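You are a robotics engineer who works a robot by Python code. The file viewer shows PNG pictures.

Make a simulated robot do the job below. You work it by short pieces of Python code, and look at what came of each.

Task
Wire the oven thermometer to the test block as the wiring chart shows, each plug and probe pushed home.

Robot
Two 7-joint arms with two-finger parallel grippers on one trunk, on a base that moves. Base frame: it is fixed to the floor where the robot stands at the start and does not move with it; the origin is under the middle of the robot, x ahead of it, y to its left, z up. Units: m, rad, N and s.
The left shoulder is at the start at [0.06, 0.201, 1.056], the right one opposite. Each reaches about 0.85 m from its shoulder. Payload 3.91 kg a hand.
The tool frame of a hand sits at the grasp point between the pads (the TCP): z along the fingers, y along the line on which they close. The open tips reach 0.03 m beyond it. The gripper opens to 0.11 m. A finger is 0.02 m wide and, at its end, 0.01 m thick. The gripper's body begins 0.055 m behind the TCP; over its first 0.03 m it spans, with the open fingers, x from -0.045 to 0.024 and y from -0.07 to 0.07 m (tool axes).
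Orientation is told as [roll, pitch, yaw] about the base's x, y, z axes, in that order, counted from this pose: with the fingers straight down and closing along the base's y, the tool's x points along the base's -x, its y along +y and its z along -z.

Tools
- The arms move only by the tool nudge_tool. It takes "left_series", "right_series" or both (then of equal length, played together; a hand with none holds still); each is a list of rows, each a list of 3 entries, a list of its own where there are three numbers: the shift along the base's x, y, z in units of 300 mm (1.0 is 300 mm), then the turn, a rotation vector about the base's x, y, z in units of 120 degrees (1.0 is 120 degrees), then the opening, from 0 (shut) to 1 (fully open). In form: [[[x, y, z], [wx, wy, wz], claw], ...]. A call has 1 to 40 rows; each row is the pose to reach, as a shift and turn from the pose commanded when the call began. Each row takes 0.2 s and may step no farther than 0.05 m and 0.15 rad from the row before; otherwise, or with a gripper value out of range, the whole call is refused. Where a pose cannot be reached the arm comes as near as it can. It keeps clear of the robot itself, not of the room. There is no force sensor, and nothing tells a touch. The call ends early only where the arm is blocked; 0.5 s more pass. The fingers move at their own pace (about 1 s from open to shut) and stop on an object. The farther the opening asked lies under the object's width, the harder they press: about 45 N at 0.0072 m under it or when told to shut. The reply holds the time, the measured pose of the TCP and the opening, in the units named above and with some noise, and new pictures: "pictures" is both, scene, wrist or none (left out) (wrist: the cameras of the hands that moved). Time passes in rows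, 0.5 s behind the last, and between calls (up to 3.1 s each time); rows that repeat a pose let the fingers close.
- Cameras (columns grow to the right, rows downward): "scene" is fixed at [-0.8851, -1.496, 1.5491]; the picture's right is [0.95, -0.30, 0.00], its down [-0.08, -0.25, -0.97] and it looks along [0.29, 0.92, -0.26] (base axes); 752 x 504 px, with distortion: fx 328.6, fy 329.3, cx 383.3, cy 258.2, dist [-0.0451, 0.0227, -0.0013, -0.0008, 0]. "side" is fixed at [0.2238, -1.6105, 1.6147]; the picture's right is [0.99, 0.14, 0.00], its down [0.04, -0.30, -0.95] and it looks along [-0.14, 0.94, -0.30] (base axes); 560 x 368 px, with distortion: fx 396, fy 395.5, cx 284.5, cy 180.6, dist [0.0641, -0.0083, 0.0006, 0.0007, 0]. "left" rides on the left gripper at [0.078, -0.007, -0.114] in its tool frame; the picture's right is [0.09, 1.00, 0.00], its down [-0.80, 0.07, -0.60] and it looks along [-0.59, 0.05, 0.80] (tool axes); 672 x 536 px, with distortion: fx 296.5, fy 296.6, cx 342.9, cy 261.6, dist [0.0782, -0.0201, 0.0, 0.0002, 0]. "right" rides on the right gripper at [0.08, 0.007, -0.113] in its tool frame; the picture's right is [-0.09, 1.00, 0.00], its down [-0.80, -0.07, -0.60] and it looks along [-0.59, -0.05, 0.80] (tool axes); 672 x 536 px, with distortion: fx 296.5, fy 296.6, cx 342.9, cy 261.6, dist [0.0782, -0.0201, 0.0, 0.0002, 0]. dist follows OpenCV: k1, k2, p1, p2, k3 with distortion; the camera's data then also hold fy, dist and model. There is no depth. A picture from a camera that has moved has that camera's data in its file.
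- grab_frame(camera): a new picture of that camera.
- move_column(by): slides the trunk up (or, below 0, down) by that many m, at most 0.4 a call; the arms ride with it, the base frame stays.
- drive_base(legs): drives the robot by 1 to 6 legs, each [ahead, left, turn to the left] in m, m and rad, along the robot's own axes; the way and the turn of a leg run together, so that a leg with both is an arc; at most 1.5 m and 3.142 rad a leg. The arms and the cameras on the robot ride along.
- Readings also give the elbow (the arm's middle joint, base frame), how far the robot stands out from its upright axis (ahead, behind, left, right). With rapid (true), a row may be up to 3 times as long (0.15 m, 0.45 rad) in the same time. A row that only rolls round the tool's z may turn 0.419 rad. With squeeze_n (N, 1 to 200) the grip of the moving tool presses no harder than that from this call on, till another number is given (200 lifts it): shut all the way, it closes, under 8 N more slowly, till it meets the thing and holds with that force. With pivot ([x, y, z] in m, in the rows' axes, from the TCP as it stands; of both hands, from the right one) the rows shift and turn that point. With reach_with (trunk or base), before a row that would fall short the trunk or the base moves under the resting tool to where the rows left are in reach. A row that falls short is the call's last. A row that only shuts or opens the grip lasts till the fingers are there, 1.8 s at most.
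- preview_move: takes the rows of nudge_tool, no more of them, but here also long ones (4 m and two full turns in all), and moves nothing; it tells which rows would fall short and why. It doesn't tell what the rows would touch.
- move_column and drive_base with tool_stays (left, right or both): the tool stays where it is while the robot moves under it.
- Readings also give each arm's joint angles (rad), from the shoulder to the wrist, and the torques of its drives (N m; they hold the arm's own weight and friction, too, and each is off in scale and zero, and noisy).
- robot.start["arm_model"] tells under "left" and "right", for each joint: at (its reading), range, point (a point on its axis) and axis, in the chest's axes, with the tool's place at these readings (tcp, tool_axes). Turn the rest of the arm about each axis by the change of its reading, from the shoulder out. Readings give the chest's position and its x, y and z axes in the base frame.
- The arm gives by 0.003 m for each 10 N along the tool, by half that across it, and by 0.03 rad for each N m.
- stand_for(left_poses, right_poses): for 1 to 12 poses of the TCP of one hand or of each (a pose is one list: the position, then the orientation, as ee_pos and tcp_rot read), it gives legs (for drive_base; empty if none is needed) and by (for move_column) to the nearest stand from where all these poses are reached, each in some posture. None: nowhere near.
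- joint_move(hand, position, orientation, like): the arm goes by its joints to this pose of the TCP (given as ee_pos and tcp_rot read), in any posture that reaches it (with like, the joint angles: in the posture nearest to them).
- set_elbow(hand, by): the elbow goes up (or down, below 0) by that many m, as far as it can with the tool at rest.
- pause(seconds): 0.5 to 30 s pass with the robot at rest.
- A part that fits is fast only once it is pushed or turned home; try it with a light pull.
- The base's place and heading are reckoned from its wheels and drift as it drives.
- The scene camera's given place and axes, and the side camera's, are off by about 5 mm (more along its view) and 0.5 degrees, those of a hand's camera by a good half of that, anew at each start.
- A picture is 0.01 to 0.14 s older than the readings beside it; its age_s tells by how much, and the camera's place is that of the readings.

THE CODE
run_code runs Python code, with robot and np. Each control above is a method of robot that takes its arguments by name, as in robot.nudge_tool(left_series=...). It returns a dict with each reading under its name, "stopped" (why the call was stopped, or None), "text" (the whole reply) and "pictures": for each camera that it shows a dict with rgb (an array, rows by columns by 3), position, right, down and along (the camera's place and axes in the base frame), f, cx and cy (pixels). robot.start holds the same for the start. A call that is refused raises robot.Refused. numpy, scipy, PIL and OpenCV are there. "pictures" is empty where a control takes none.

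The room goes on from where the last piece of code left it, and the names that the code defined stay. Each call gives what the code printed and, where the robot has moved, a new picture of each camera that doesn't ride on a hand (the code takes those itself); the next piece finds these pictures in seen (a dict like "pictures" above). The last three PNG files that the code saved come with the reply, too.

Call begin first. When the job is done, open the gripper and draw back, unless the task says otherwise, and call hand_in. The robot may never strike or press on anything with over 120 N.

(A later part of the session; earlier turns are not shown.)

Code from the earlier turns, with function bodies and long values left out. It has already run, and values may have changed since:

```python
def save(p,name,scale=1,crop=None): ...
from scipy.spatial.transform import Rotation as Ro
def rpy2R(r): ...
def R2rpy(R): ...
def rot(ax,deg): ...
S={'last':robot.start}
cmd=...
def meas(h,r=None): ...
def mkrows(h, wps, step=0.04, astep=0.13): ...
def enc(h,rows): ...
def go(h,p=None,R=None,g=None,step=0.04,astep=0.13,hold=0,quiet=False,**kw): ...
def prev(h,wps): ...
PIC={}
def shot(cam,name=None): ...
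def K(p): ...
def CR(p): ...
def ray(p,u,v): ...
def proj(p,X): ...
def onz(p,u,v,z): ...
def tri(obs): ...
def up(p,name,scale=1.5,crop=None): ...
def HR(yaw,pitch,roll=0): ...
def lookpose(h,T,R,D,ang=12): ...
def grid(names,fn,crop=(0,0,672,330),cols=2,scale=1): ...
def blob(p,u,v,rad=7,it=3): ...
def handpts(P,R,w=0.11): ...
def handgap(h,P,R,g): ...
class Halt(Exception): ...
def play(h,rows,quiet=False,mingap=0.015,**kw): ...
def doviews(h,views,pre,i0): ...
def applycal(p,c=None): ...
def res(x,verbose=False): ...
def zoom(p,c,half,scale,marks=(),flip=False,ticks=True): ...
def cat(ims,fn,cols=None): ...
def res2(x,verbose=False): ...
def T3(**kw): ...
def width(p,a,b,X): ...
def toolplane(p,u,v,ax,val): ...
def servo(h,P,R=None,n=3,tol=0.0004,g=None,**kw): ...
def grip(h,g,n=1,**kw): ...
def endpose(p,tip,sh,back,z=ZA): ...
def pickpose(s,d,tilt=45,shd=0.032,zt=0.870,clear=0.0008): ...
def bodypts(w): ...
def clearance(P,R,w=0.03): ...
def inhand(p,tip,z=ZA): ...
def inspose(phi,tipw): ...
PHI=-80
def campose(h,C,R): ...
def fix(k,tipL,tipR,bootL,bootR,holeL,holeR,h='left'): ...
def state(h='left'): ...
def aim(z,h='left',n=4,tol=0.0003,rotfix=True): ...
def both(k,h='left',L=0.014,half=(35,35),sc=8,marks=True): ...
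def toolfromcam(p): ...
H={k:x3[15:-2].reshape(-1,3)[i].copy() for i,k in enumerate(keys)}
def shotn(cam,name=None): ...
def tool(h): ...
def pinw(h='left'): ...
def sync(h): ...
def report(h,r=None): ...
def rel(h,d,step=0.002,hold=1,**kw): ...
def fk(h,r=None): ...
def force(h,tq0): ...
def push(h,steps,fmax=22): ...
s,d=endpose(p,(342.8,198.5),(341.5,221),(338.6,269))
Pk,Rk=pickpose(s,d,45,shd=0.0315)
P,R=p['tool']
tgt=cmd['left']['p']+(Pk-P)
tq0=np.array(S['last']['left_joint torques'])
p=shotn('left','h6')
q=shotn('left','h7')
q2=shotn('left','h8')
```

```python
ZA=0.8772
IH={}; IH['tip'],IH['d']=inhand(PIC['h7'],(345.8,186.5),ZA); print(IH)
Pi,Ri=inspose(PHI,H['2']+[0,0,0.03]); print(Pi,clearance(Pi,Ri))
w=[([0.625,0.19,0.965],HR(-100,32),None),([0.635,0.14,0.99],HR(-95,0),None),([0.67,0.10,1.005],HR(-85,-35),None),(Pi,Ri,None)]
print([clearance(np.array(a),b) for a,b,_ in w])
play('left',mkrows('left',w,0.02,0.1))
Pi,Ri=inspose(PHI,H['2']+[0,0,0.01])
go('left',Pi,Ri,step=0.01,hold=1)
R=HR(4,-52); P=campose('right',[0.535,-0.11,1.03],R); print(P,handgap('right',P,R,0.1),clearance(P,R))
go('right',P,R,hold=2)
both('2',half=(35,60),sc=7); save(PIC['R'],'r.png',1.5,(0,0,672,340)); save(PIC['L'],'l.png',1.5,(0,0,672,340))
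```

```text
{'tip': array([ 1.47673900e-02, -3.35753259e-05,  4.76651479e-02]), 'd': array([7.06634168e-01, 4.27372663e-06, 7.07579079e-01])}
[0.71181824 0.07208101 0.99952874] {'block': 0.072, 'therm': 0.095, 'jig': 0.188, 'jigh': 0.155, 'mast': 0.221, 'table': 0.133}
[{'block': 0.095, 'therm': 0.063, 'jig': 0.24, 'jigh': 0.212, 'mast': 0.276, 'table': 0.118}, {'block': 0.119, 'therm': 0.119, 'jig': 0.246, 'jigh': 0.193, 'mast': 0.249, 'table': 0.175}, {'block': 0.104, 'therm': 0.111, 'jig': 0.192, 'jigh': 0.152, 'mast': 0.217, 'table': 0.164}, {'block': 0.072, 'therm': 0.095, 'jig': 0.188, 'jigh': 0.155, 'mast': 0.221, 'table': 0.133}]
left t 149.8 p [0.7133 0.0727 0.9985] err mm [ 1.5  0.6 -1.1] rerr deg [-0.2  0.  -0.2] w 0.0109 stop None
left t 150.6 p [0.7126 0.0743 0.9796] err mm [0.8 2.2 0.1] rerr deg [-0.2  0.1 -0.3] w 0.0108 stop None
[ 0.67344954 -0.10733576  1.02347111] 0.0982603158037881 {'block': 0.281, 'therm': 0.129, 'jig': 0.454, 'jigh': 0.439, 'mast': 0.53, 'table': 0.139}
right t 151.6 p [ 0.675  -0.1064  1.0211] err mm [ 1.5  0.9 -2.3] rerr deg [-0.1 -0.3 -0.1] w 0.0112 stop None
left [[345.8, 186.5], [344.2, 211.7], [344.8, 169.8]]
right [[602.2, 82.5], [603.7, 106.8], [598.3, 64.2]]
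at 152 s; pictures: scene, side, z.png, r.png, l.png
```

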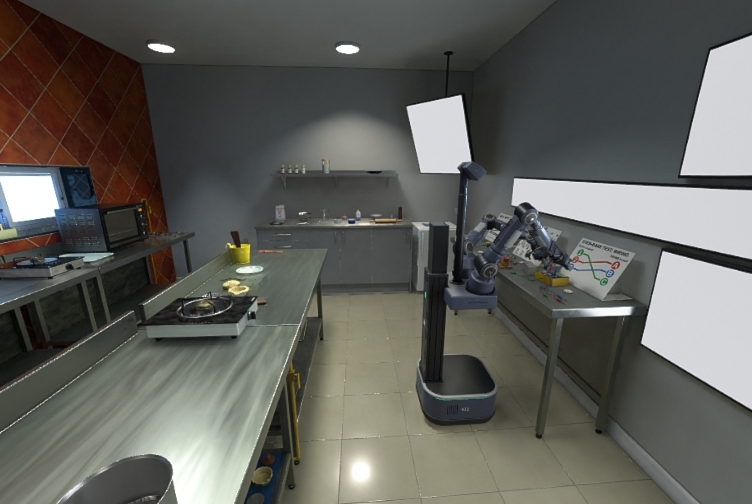

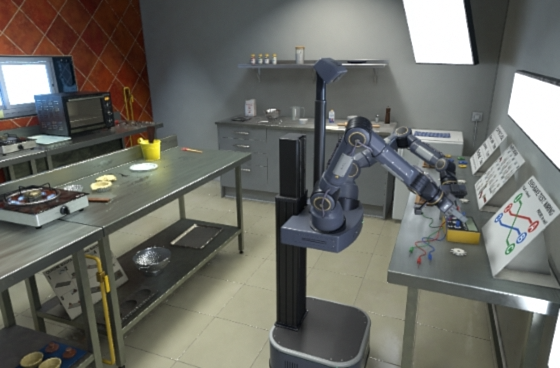

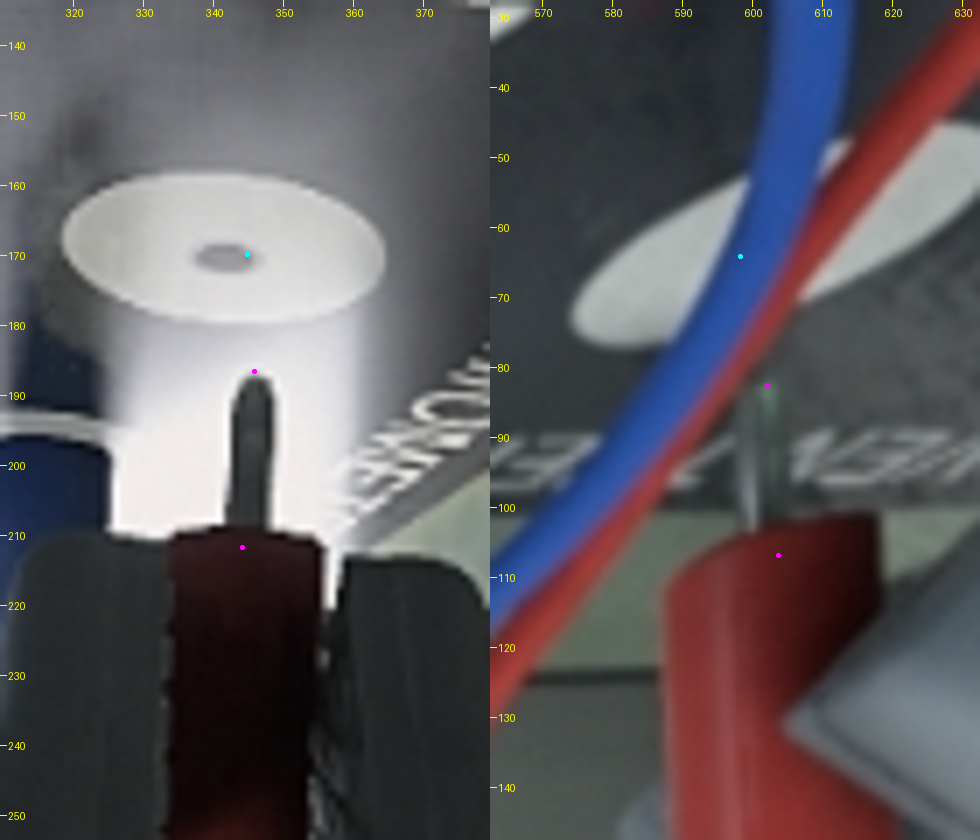

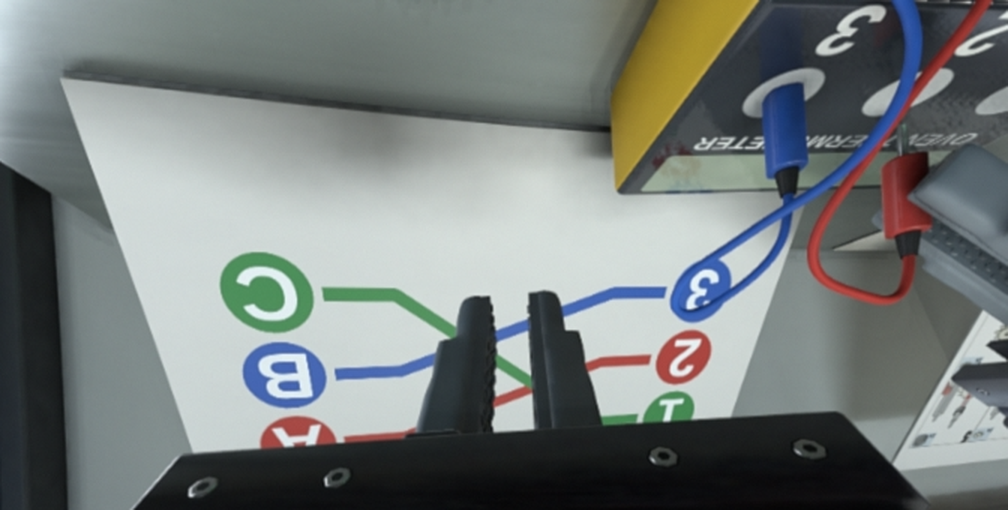

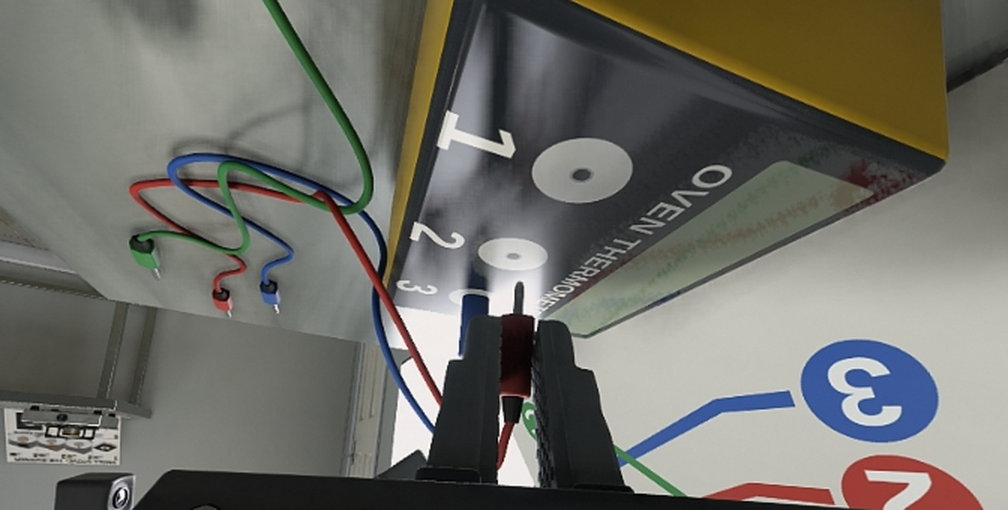

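```python
R=HR(18,-52); P=campose('right',[0.565,-0.125,1.03],R); print(P,handgap('right',P,R,0.1),clearance(P,R))
go('right',P,R,hold=2)
both('2',half=(35,70),sc=7); save(PIC['R'],'r.png',1.5,(0,0,672,340))
```

```text
[ 0.69869246 -0.08892092  1.02347111] 0.09226104046125527 {'block': 0.273, 'therm': 0.123, 'jig': 0.45, 'jigh': 0.434, 'mast': 0.518, 'table': 0.139}
right t 152.4 p [ 0.6991 -0.0894  1.0201] err mm [ 0.4 -0.5 -3.3] rerr deg [-0.2 -0.   0.3] w 0.0112 stop None
left [[345.8, 186.5], [344.2, 211.7], [344.5, 170.0]]
right [[543.9, 99.9], [545.3, 122.6], [541.2, 82.2]]
at 152 s; pictures: scene, side, z.png, r.png
```

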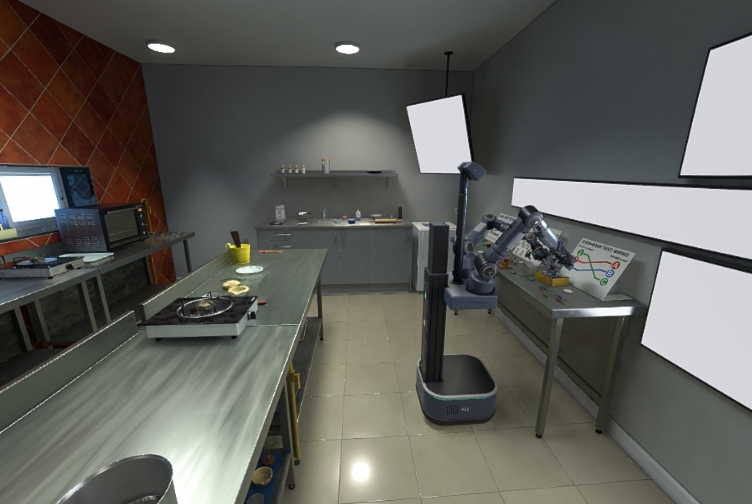

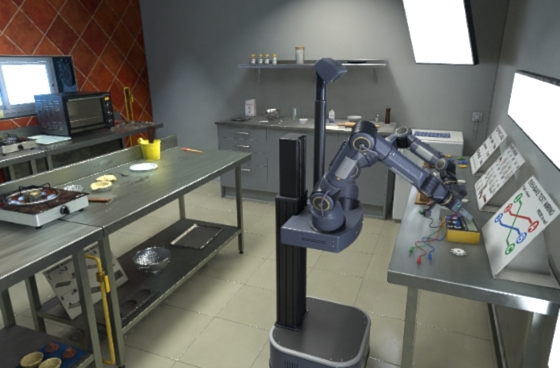

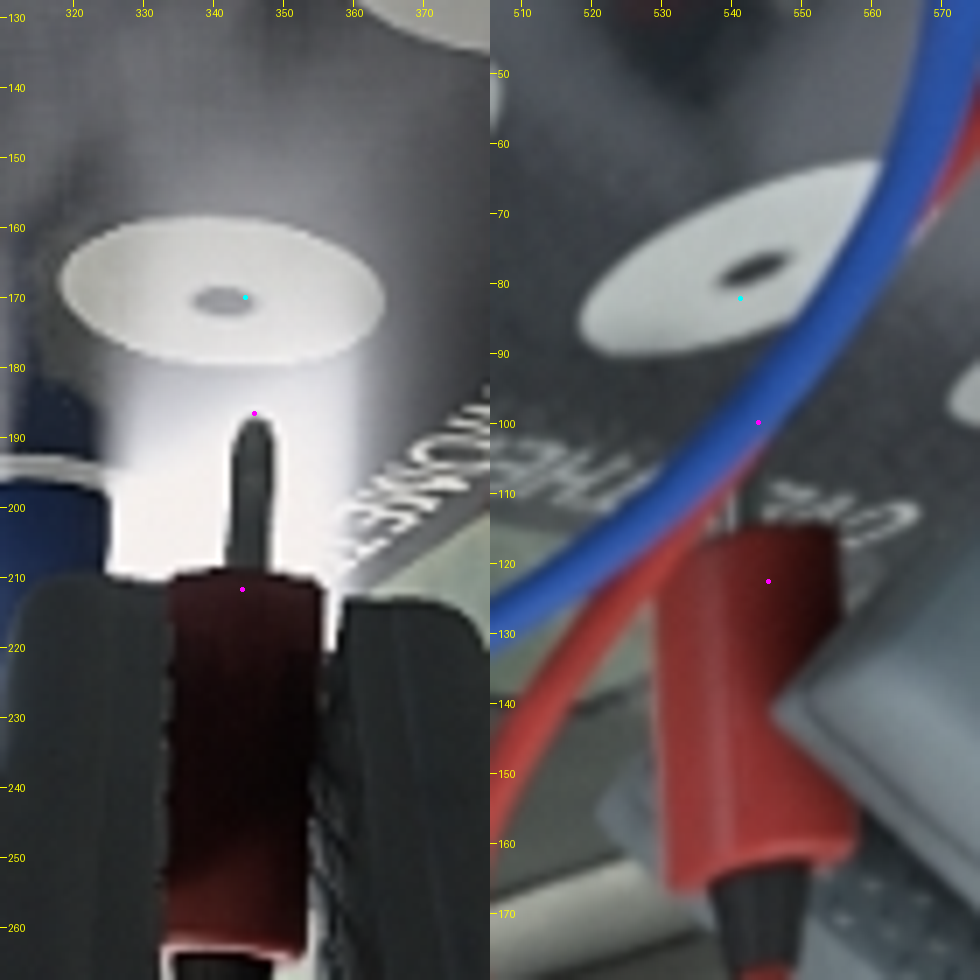

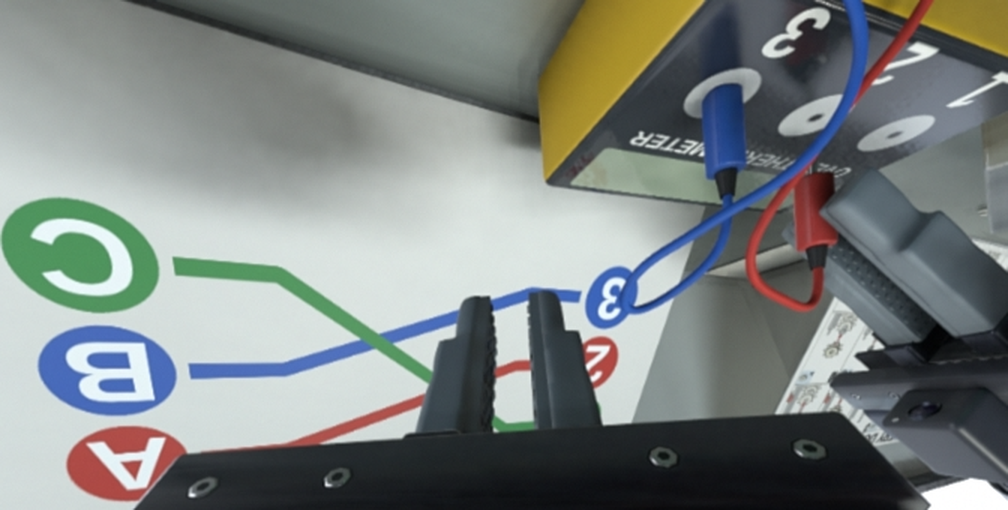

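```python
def correct(z,h='left',rotfix=True):
    p=PIC['L' if h=='left' else 'R']; P,R=p['tool']; t=P+R@IH['tip']; d=R@IH['d']
    e=IH['hole']+[0,0,z]-t; v=np.cross(d,[0,0,-1.])
    dR=Ro.from_rotvec(v if (rotfix and np.linalg.norm(v)>0.012) else [0,0,0]).as_matrix(); arm=R@IH['tip']; c=cmd[h]
    print('shift',np.round(e*1000,1),'turn',np.round(np.degrees(v),1))
    go(h,c['p']+e+arm-dR@arm,dR@c['R'],step=0.004,hold=2)
fix('2',(345.7,186.8),(540.6,96),(340.7,281.3),(544.6,178),(341.4,170.5),(543.3,78))
correct(0.003)
both('2',marks=False)
```

```text
tip-hole mm [2.86 0.68 9.11] tip vs model [ 0.2 -2.8 -1.6] hole vs model [-1.9 -1.2 -0.5] [array([-0.7, -1. ]), array([-0.8,  1.2])] [array([-0.7, -0.9]), array([-0.8,  1.2])]
dir deg [-0.68  0.05] len 0.0511 [array([-0.6, -2.4]), array([-0.5,  2.2])]
shift [-2.9 -0.7 -6.1] turn [-0.  -0.7 -0. ]
left t 153.3 p [0.7101 0.0733 0.9726] err mm [ 1.1  1.9 -0.8] rerr deg [-0.2  0.1 -0.3] w 0.0108 stop None
left [[345.0, 185.8], [343.7, 210.6], [345.2, 181.7]]
right [[542.2, 82.8], [543.2, 106.1], [542.9, 79.2]]
at 153 s; pictures: scene, side, z.png
```

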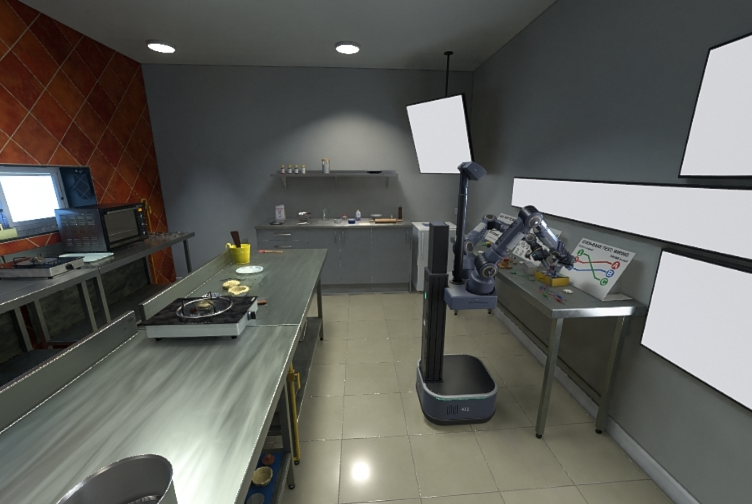

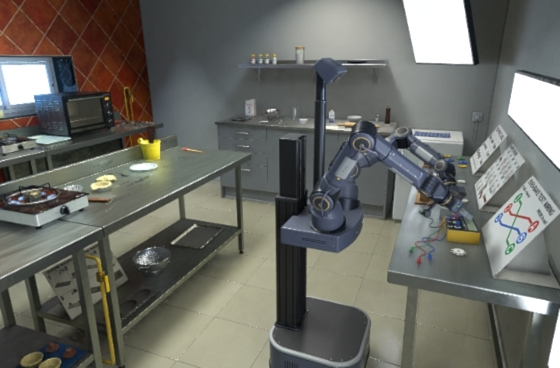

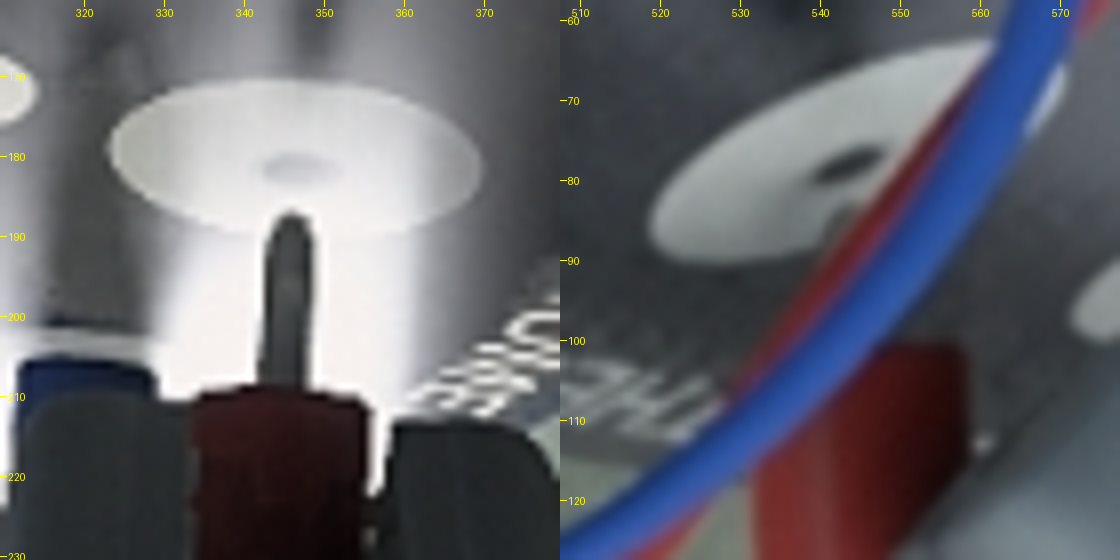

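```python
tq0=np.array(S['last']['left_joint torques'])
rel('left',[0.2,0,-1]); push('left',[3,3],fmax=6)
both('2',marks=False)
```

```text
left t 153.8 p [0.7107 0.0738 0.9707] err mm [ 1.6  2.4 -1.7] rerr deg [-0.2  0.1 -0.3] w 0.0108 stop None
depth [ 0.   0.2 -2.9] F [-0.2  0.2  0.1]
depth [ 0.5 -1.  -3.9] F [-1.   1.   2.7]
left [[345.0, 185.8], [343.7, 210.6], [344.2, 191.9]]
right [[540.4, 73.0], [541.4, 96.3], [542.8, 79.1]]
at 155 s; pictures: scene, side, z.png
```

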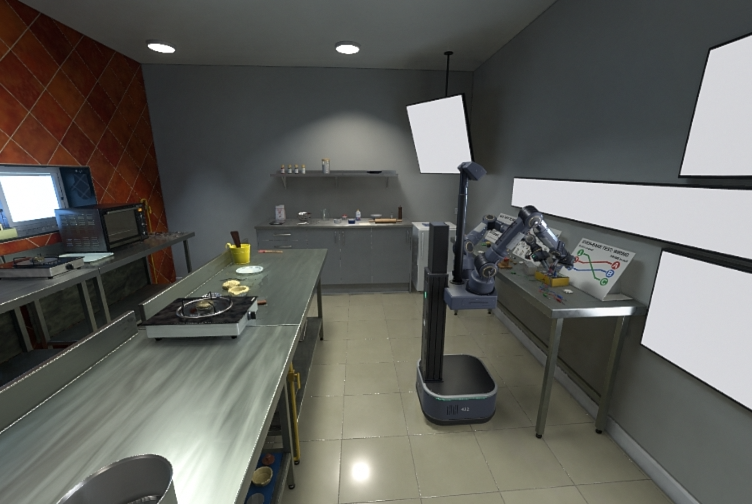

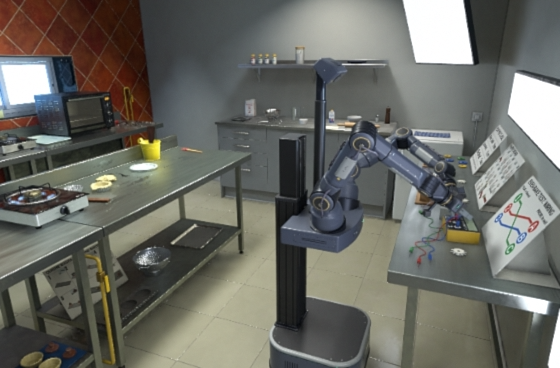

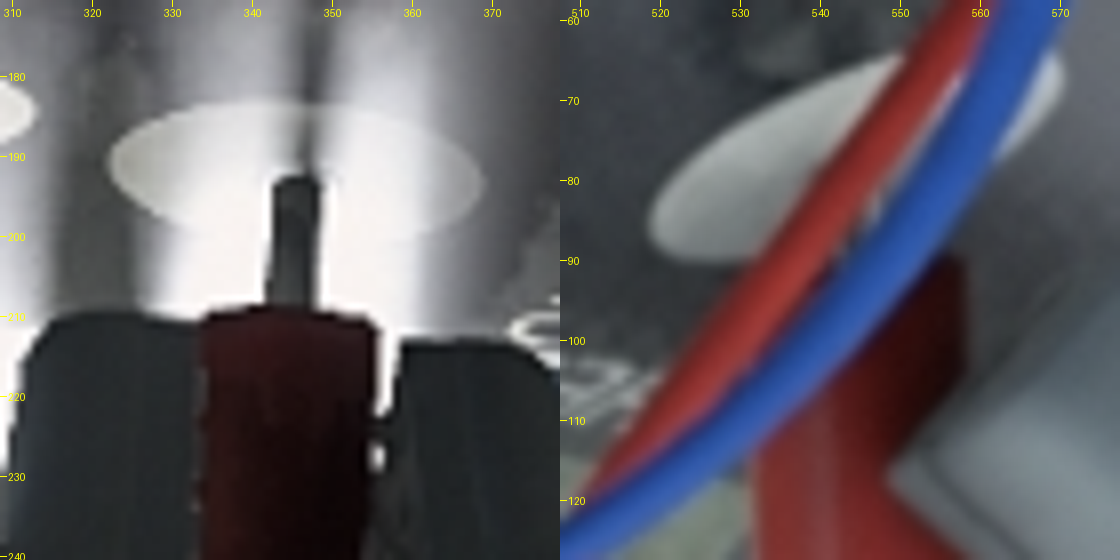

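```python
push('left',[3,3,2,2,2,2,2,1.5,1.5],fmax=15)
both('2',marks=False,half=(35,45))
```

```text
depth [ 0.4 -0.3 -8.4] F [-0.7  0.5  3.2]
depth [ 1.1 -1.6 -9.2] F [-1.1  0.7  5. ]
depth [ -0.9  -0.8 -10.4] F [-2.   1.9  7.9]
depth [  0.7  -0.3 -11.3] F [-1.8  1.5  9.3]
depth [  1.3  -0.6 -12.6] F [-1.8  1.2  7.6]
depth [  0.4  -0.9 -15.6] F [-1.6  1.4  8.2]
depth [  0.8  -0.6 -15.7] F [-1.6  1.4 11.7]
depth [  0.4   0.2 -15.2] F [-2.1  2.2 16. ]
left [[345.0, 185.8], [343.7, 210.6], [342.5, 212.8]]
right [[539.6, 52.6], [540.9, 75.9], [541.4, 77.3]]
at 160 s; pictures: scene, side, z.png
```

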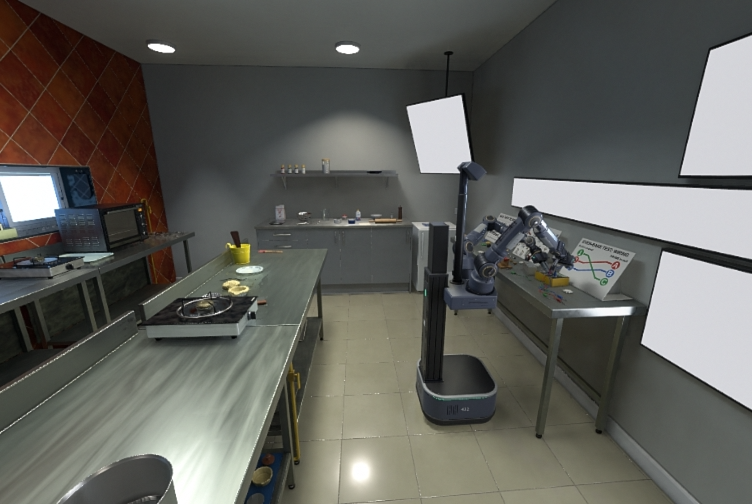

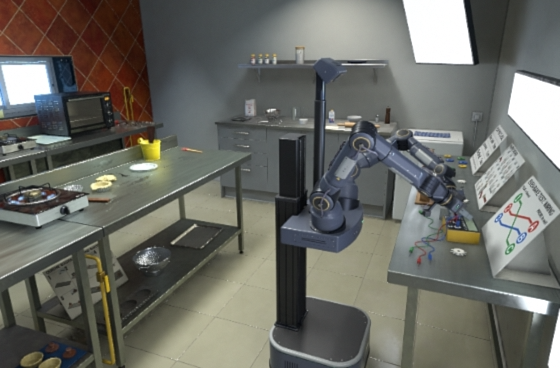

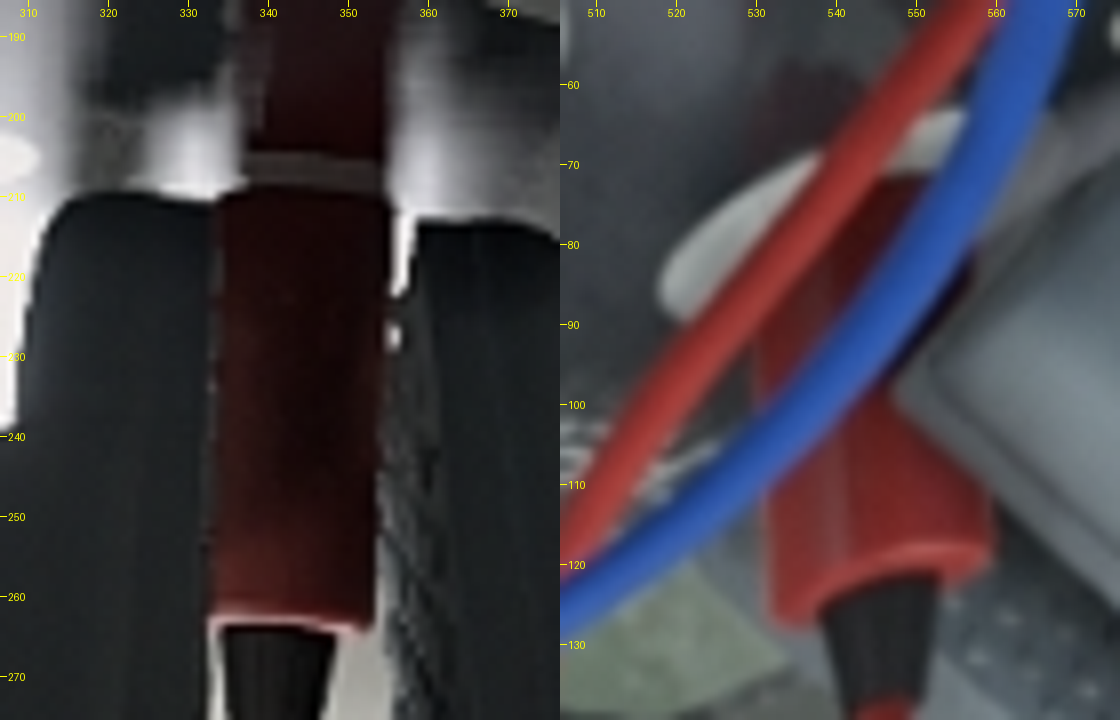

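```python
push('left',[-5,-2.5,-1.5,1.8])
grip('left',0.15); grip('left',0.26)
R=cmd['left']['R']
go('left',cmd['left']['p']-R[:,2]*0.045,step=0.01)
go('left',cmd['left']['p']+[-0.02,0.05,0.04],step=0.02,hold=1)
p=shotn('right'); save(p,'r.png',1.5,(0,0,672,340))
go('right',cmd['right']['p']+[-0.03,-0.06,0.04])
play('left',mkrows('left',[([0.64,0.22,1.04],HR(-95,-10),0.3),([0.62,0.24,1.02],HR(-103,15),None)]))
go('left',hold=1)
p=shotn('left','h1'); save(p,'l.png',2,(0,0,672,340))
```

```text
depth [  0.3  -0.7 -15.2] F [-1.  -0.2  5.2]
depth [  0.6  -0.3 -15. ] F [-0.3 -0.6  0.8]
depth [  1.   -1.1 -15.2] F [-0.7 -0.4 -2.2]
depth [  1.   -1.2 -15.2] F [-2.7  2.   1.3]
left t 163.3 p [0.7112 0.0724 0.9567] err mm [2.1 1.  0.6] rerr deg [-0.1  0.3  0.3] w 0.0159 stop None
left t 164.1 p [0.711  0.074  0.9549] err mm [ 1.9  2.6 -1.2] rerr deg [-0.3 -0.2  0. ] w 0.0292 stop None
left t 165.6 p [0.7048 0.1034 0.9863] err mm [ 1.1  0.6 -1.7] rerr deg [-0.2 -0.2  0. ] w 0.0292 stop None
left t 167.6 p [0.6856 0.1541 1.0268] err mm [ 1.9  1.4 -1.2] rerr deg [-0.4 -0.3  0.1] w 0.0292 stop None
right t 168.5 p [ 0.6701 -0.1482  1.0631] err mm [ 1.4  0.7 -0.3] rerr deg [-0.   0.   0.3] w 0.0112 stop None
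left t 170.9 p [0.6214 0.2409 1.0198] err mm [ 1.4  0.9 -0.2] rerr deg [-0.2 -0.1  0.2] w 0.0331 stop None
left t 171.4 p [0.6215 0.2409 1.0199] err mm [ 1.5  0.9 -0.1] rerr deg [-0.3 -0.   0.2] w 0.0331 stop None
at 171 s; pictures: scene, side, r.png, l.png
```

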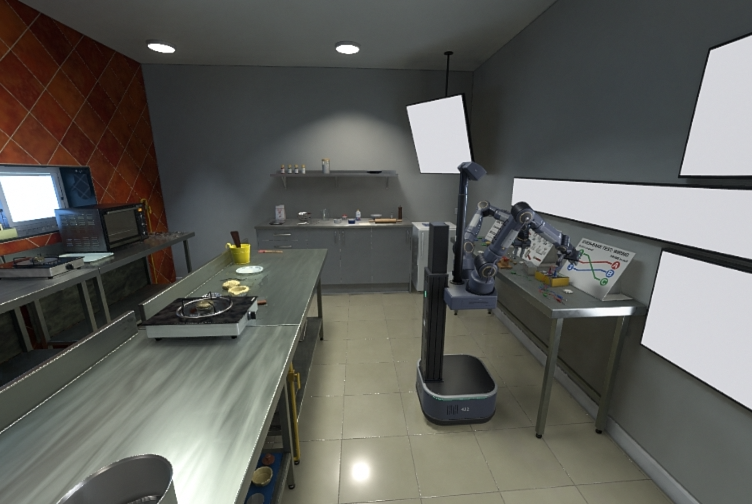

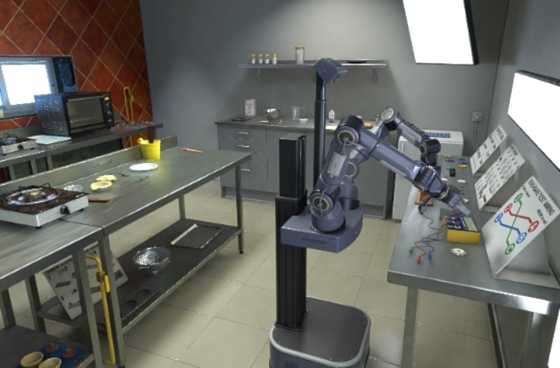

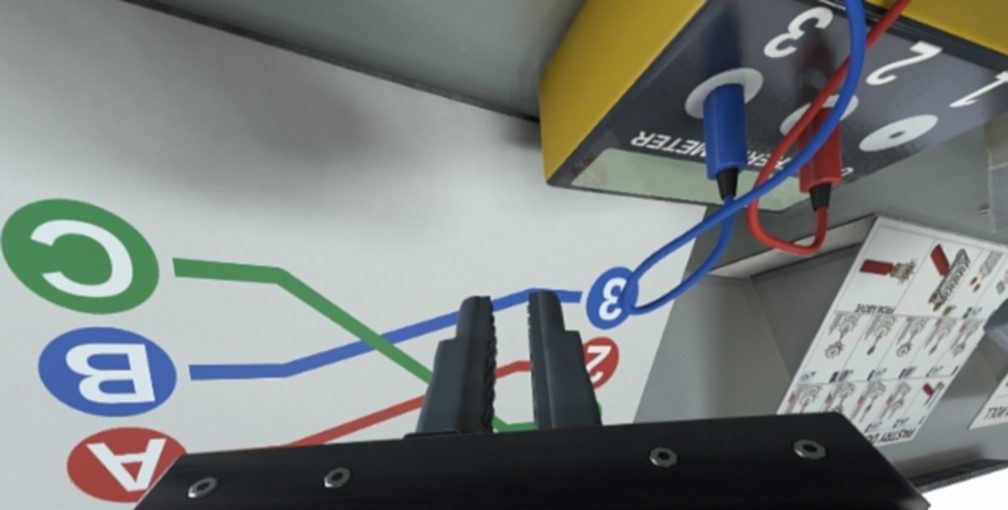

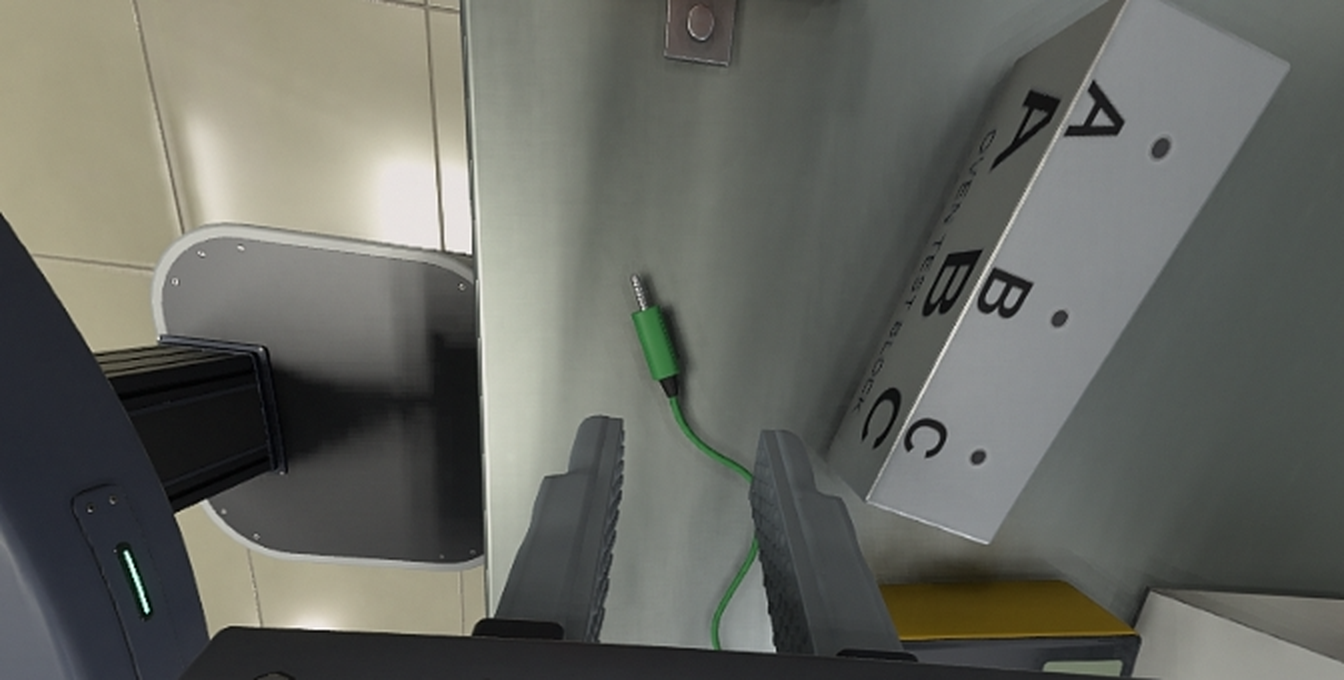

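```python
def pickpose(s,d,tilt=45,shd=0.0315,z45=0.8997):
    yaw=np.degrees(np.arctan2(d[1],d[0])); R=HR(yaw-180,tilt)
    P=s-d*shd; P[2]=z45; return P,R
s,d=endpose(PIC['h1'],(317,136.5),(322.5,155),(332.5,187.5),ZA)
Pk,Rk=pickpose(s,d); print(Pk,clearance(Pk,Rk))
yaw=np.degrees(np.arctan2(d[1],d[0]))
for y2 in(yaw-5,yaw-10):
    dd=np.array([np.cos(np.radians(y2)),np.sin(np.radians(y2)),0]); print(y2,clearance(*pickpose(s-d*0.014+dd*0.014,dd)))
```

```text
tip [0.6121 0.2951 0.8772] sh [0.6143 0.2808 0.8772] back [0.6187 0.2539 0.8772] yaw 99.1 len 0.0144 0.0273
[0.61929466 0.24973863 0.8997    ] {'block': -0.0, 'therm': 0.019, 'jig': 0.149, 'jigh': 0.143, 'mast': 0.234, 'table': 0.037}
94.13589790808821 {'block': 0.003, 'therm': 0.016, 'jig': 0.154, 'jigh': 0.148, 'mast': 0.238, 'table': 0.037}
89.13589790808821 {'block': 0.01, 'therm': 0.017, 'jig': 0.159, 'jigh': 0.153, 'mast': 0.241, 'table': 0.037}
at 171 s; pictures: none, as the robot has not moved
```

```python
y2=88; dd=np.array([np.cos(np.radians(y2)),np.sin(np.radians(y2)),0]); c=s-d*0.014
Pk,Rk=pickpose(c+dd*0.014,dd); print(Pk,clearance(Pk,Rk))
go('left',Pk+[0,0,0.06],Rk,0.28)
go('left',Pk+[0,0,0.018],Rk,step=0.012,hold=1)
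p=shotn('left','h2'); 
zoom(p,(340,220),(110,90),5,[(*u,'magenta') for u in proj(p,[s,s+d*0.014,s-d*0.028])]).save('z.png')
```

```text
[0.61590533 0.24952729 0.8997    ] {'block': 0.011, 'therm': 0.018, 'jig': 0.161, 'jigh': 0.154, 'mast': 0.241, 'table': 0.037}
left t 172.9 p [0.6155 0.2508 0.9607] err mm [-0.4  1.3  1. ] rerr deg [-0.1  0.1 -0.1] w 0.0308 stop None
left t 174.3 p [0.6166 0.251  0.9173] err mm [ 0.7  1.5 -0.4] rerr deg [ 0.   0.2 -0.1] w 0.0308 stop None
at 174 s; pictures: scene, side, z.png
```

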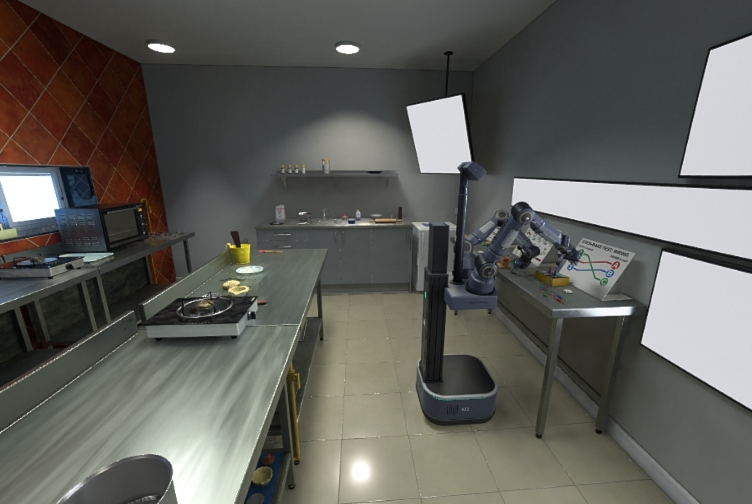

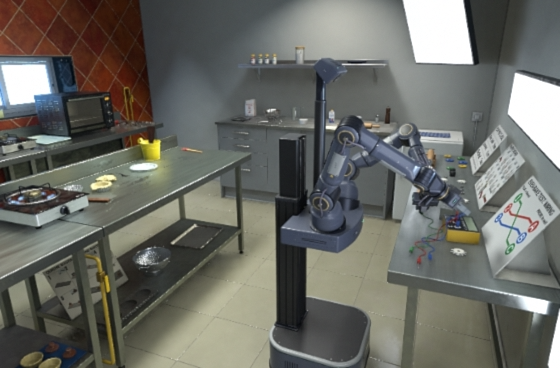

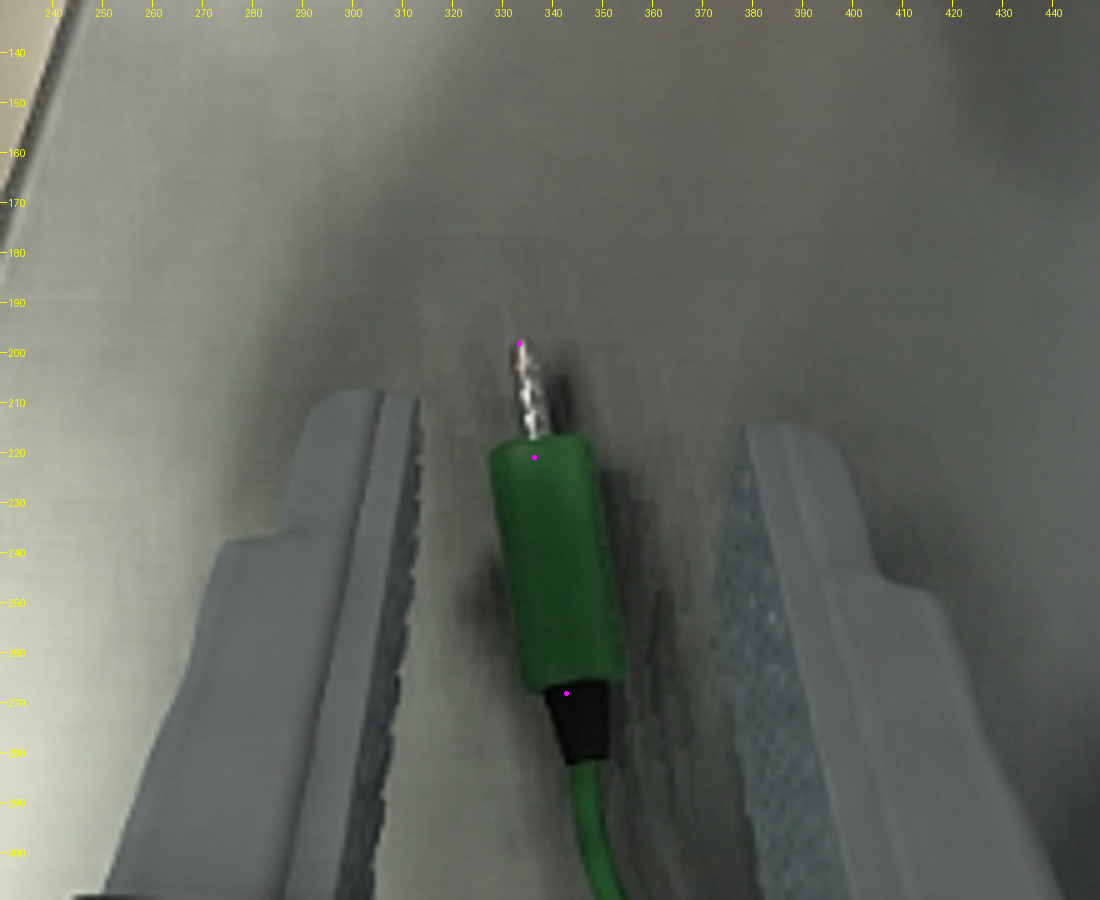

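```python
tq0=np.array(S['last']['left_joint torques'])
go('left',Pk+[0,0.0005,0.003],Rk,step=0.006); rel('left',[0,0,-3]); print(np.round(force('left',tq0),1))
grip('left',0.0); grip('left',0.0,2)
q=shotn('left','h7')
go('left',cmd['left']['p']+[-0.002,0,0.03],step=0.01,hold=1)
q2=shotn('left','h8')
cat([zoom(a,(335,230),(70,70),4) for a in(q,q2)],'z.png')
```

```text
left t 175.1 p [0.6153 0.2518 0.9018] err mm [-0.6  1.7 -0.9] rerr deg [-0.1  0.  -0.1] w 0.0308 stop None
left t 175.9 p [0.6161 0.2521 0.8989] err mm [ 0.2  2.1 -0.8] rerr deg [-0.2  0.1 -0.1] w 0.0308 stop None
[-0.2 -0.1  0.1]
left t 177.1 p [0.616  0.2519 0.8993] err mm [ 0.1  1.9 -0.4] rerr deg [-0.1  0.1 -0.1] w 0.011 stop None
left t 177.6 p [0.6161 0.252  0.8993] err mm [ 0.2  2.  -0.4] rerr deg [-0.2  0.1 -0.2] w 0.011 stop None
left t 178.8 p [0.6138 0.2516 0.9305] err mm [-0.1  1.6  0.8] rerr deg [-0.1  0.1 -0.1] w 0.011 stop None
at 179 s; pictures: scene, side, z.png
```

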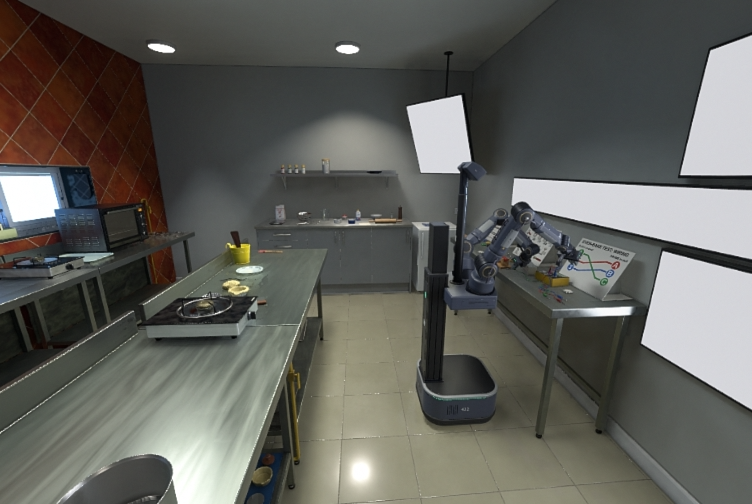

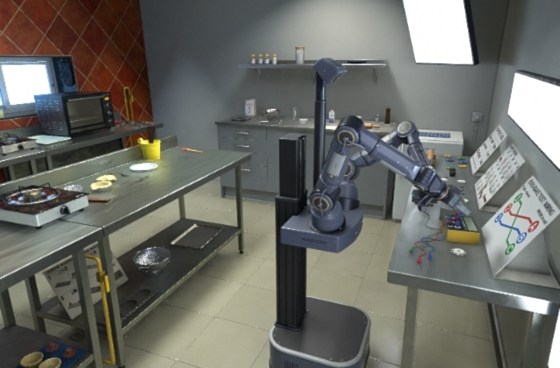

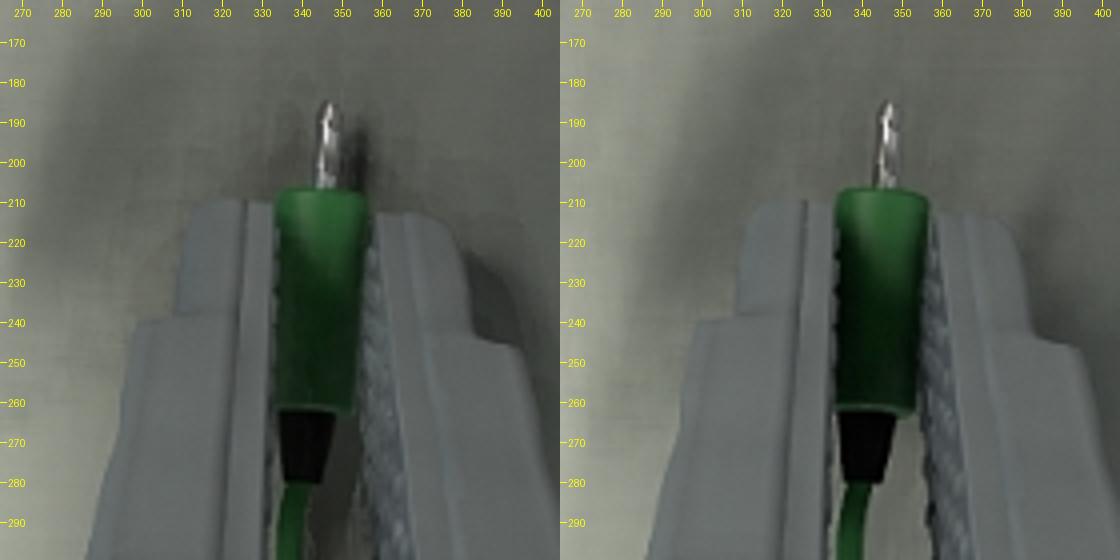

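```python
IH={}; IH['tip'],IH['d']=inhand(PIC['h7'],(346.8,184),ZA); print(IH)
PHI=-75
Pi,Ri=inspose(PHI,H['1']+[0,0,0.03]); print(Pi,clearance(Pi,Ri))
w=[([0.62,0.22,0.965],HR(-92,32),None),([0.635,0.18,0.99],HR(-88,0),None),([0.675,0.145,1.005],HR(-80,-35),None),(Pi,Ri,None)]
print([min(clearance(np.array(a),b).values()) for a,b,_ in w])
play('left',mkrows('left',w,0.02,0.1))
Pi,Ri=inspose(PHI,H['1']+[0,0,0.01])
go('left',Pi,Ri,step=0.01,hold=1)
R=HR(18,-52); P=campose('right',[0.565,-0.115,1.045],R); print(P,handgap('right',P,R,0.1),clearance(P,R))
go('right',P,R,hold=2)
both('1',half=(35,70),sc=7); save(PIC['R'],'r.png',1.5,(0,0,672,340)); save(PIC['L'],'l.png',1.5,(0,0,672,340))
```

```text
{'tip': array([0.01632357, 0.00033447, 0.04732427]), 'd': array([ 7.09287865e-01, -6.94556510e-06,  7.04918949e-01])}
[0.71536519 0.12027226 1.00015107] {'block': 0.073, 'therm': 0.1, 'jig': 0.153, 'jigh': 0.113, 'mast': 0.18, 'table': 0.133}
[0.063, 0.114, 0.105, 0.073]
left t 183.2 p [0.7178 0.1202 0.9986] err mm [ 2.5 -0.1 -1.6] rerr deg [ 0.1 -0.1  0. ] w 0.011 stop None
left t 184.0 p [0.7173 0.1206 0.9787] err mm [ 1.9  0.4 -1.5] rerr deg [ 0.1 -0.   0.1] w 0.011 stop None
[ 0.69869246 -0.07892092  1.03847111] 0.12580859773356823 {'block': 0.272, 'therm': 0.136, 'jig': 0.446, 'jigh': 0.428, 'mast': 0.509, 'table': 0.154}
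right t 185.2 p [ 0.6994 -0.0788  1.0379] err mm [ 0.8  0.1 -0.6] rerr deg [-0.2 -0.1  0.3] w 0.0112 stop None
left [[346.8, 184.0], [345.2, 209.4], [344.3, 167.9]]
right [[579.9, 80.0], [581.1, 101.0], [580.8, 64.4]]
at 185 s; pictures: scene, side, z.png, r.png, l.png
```

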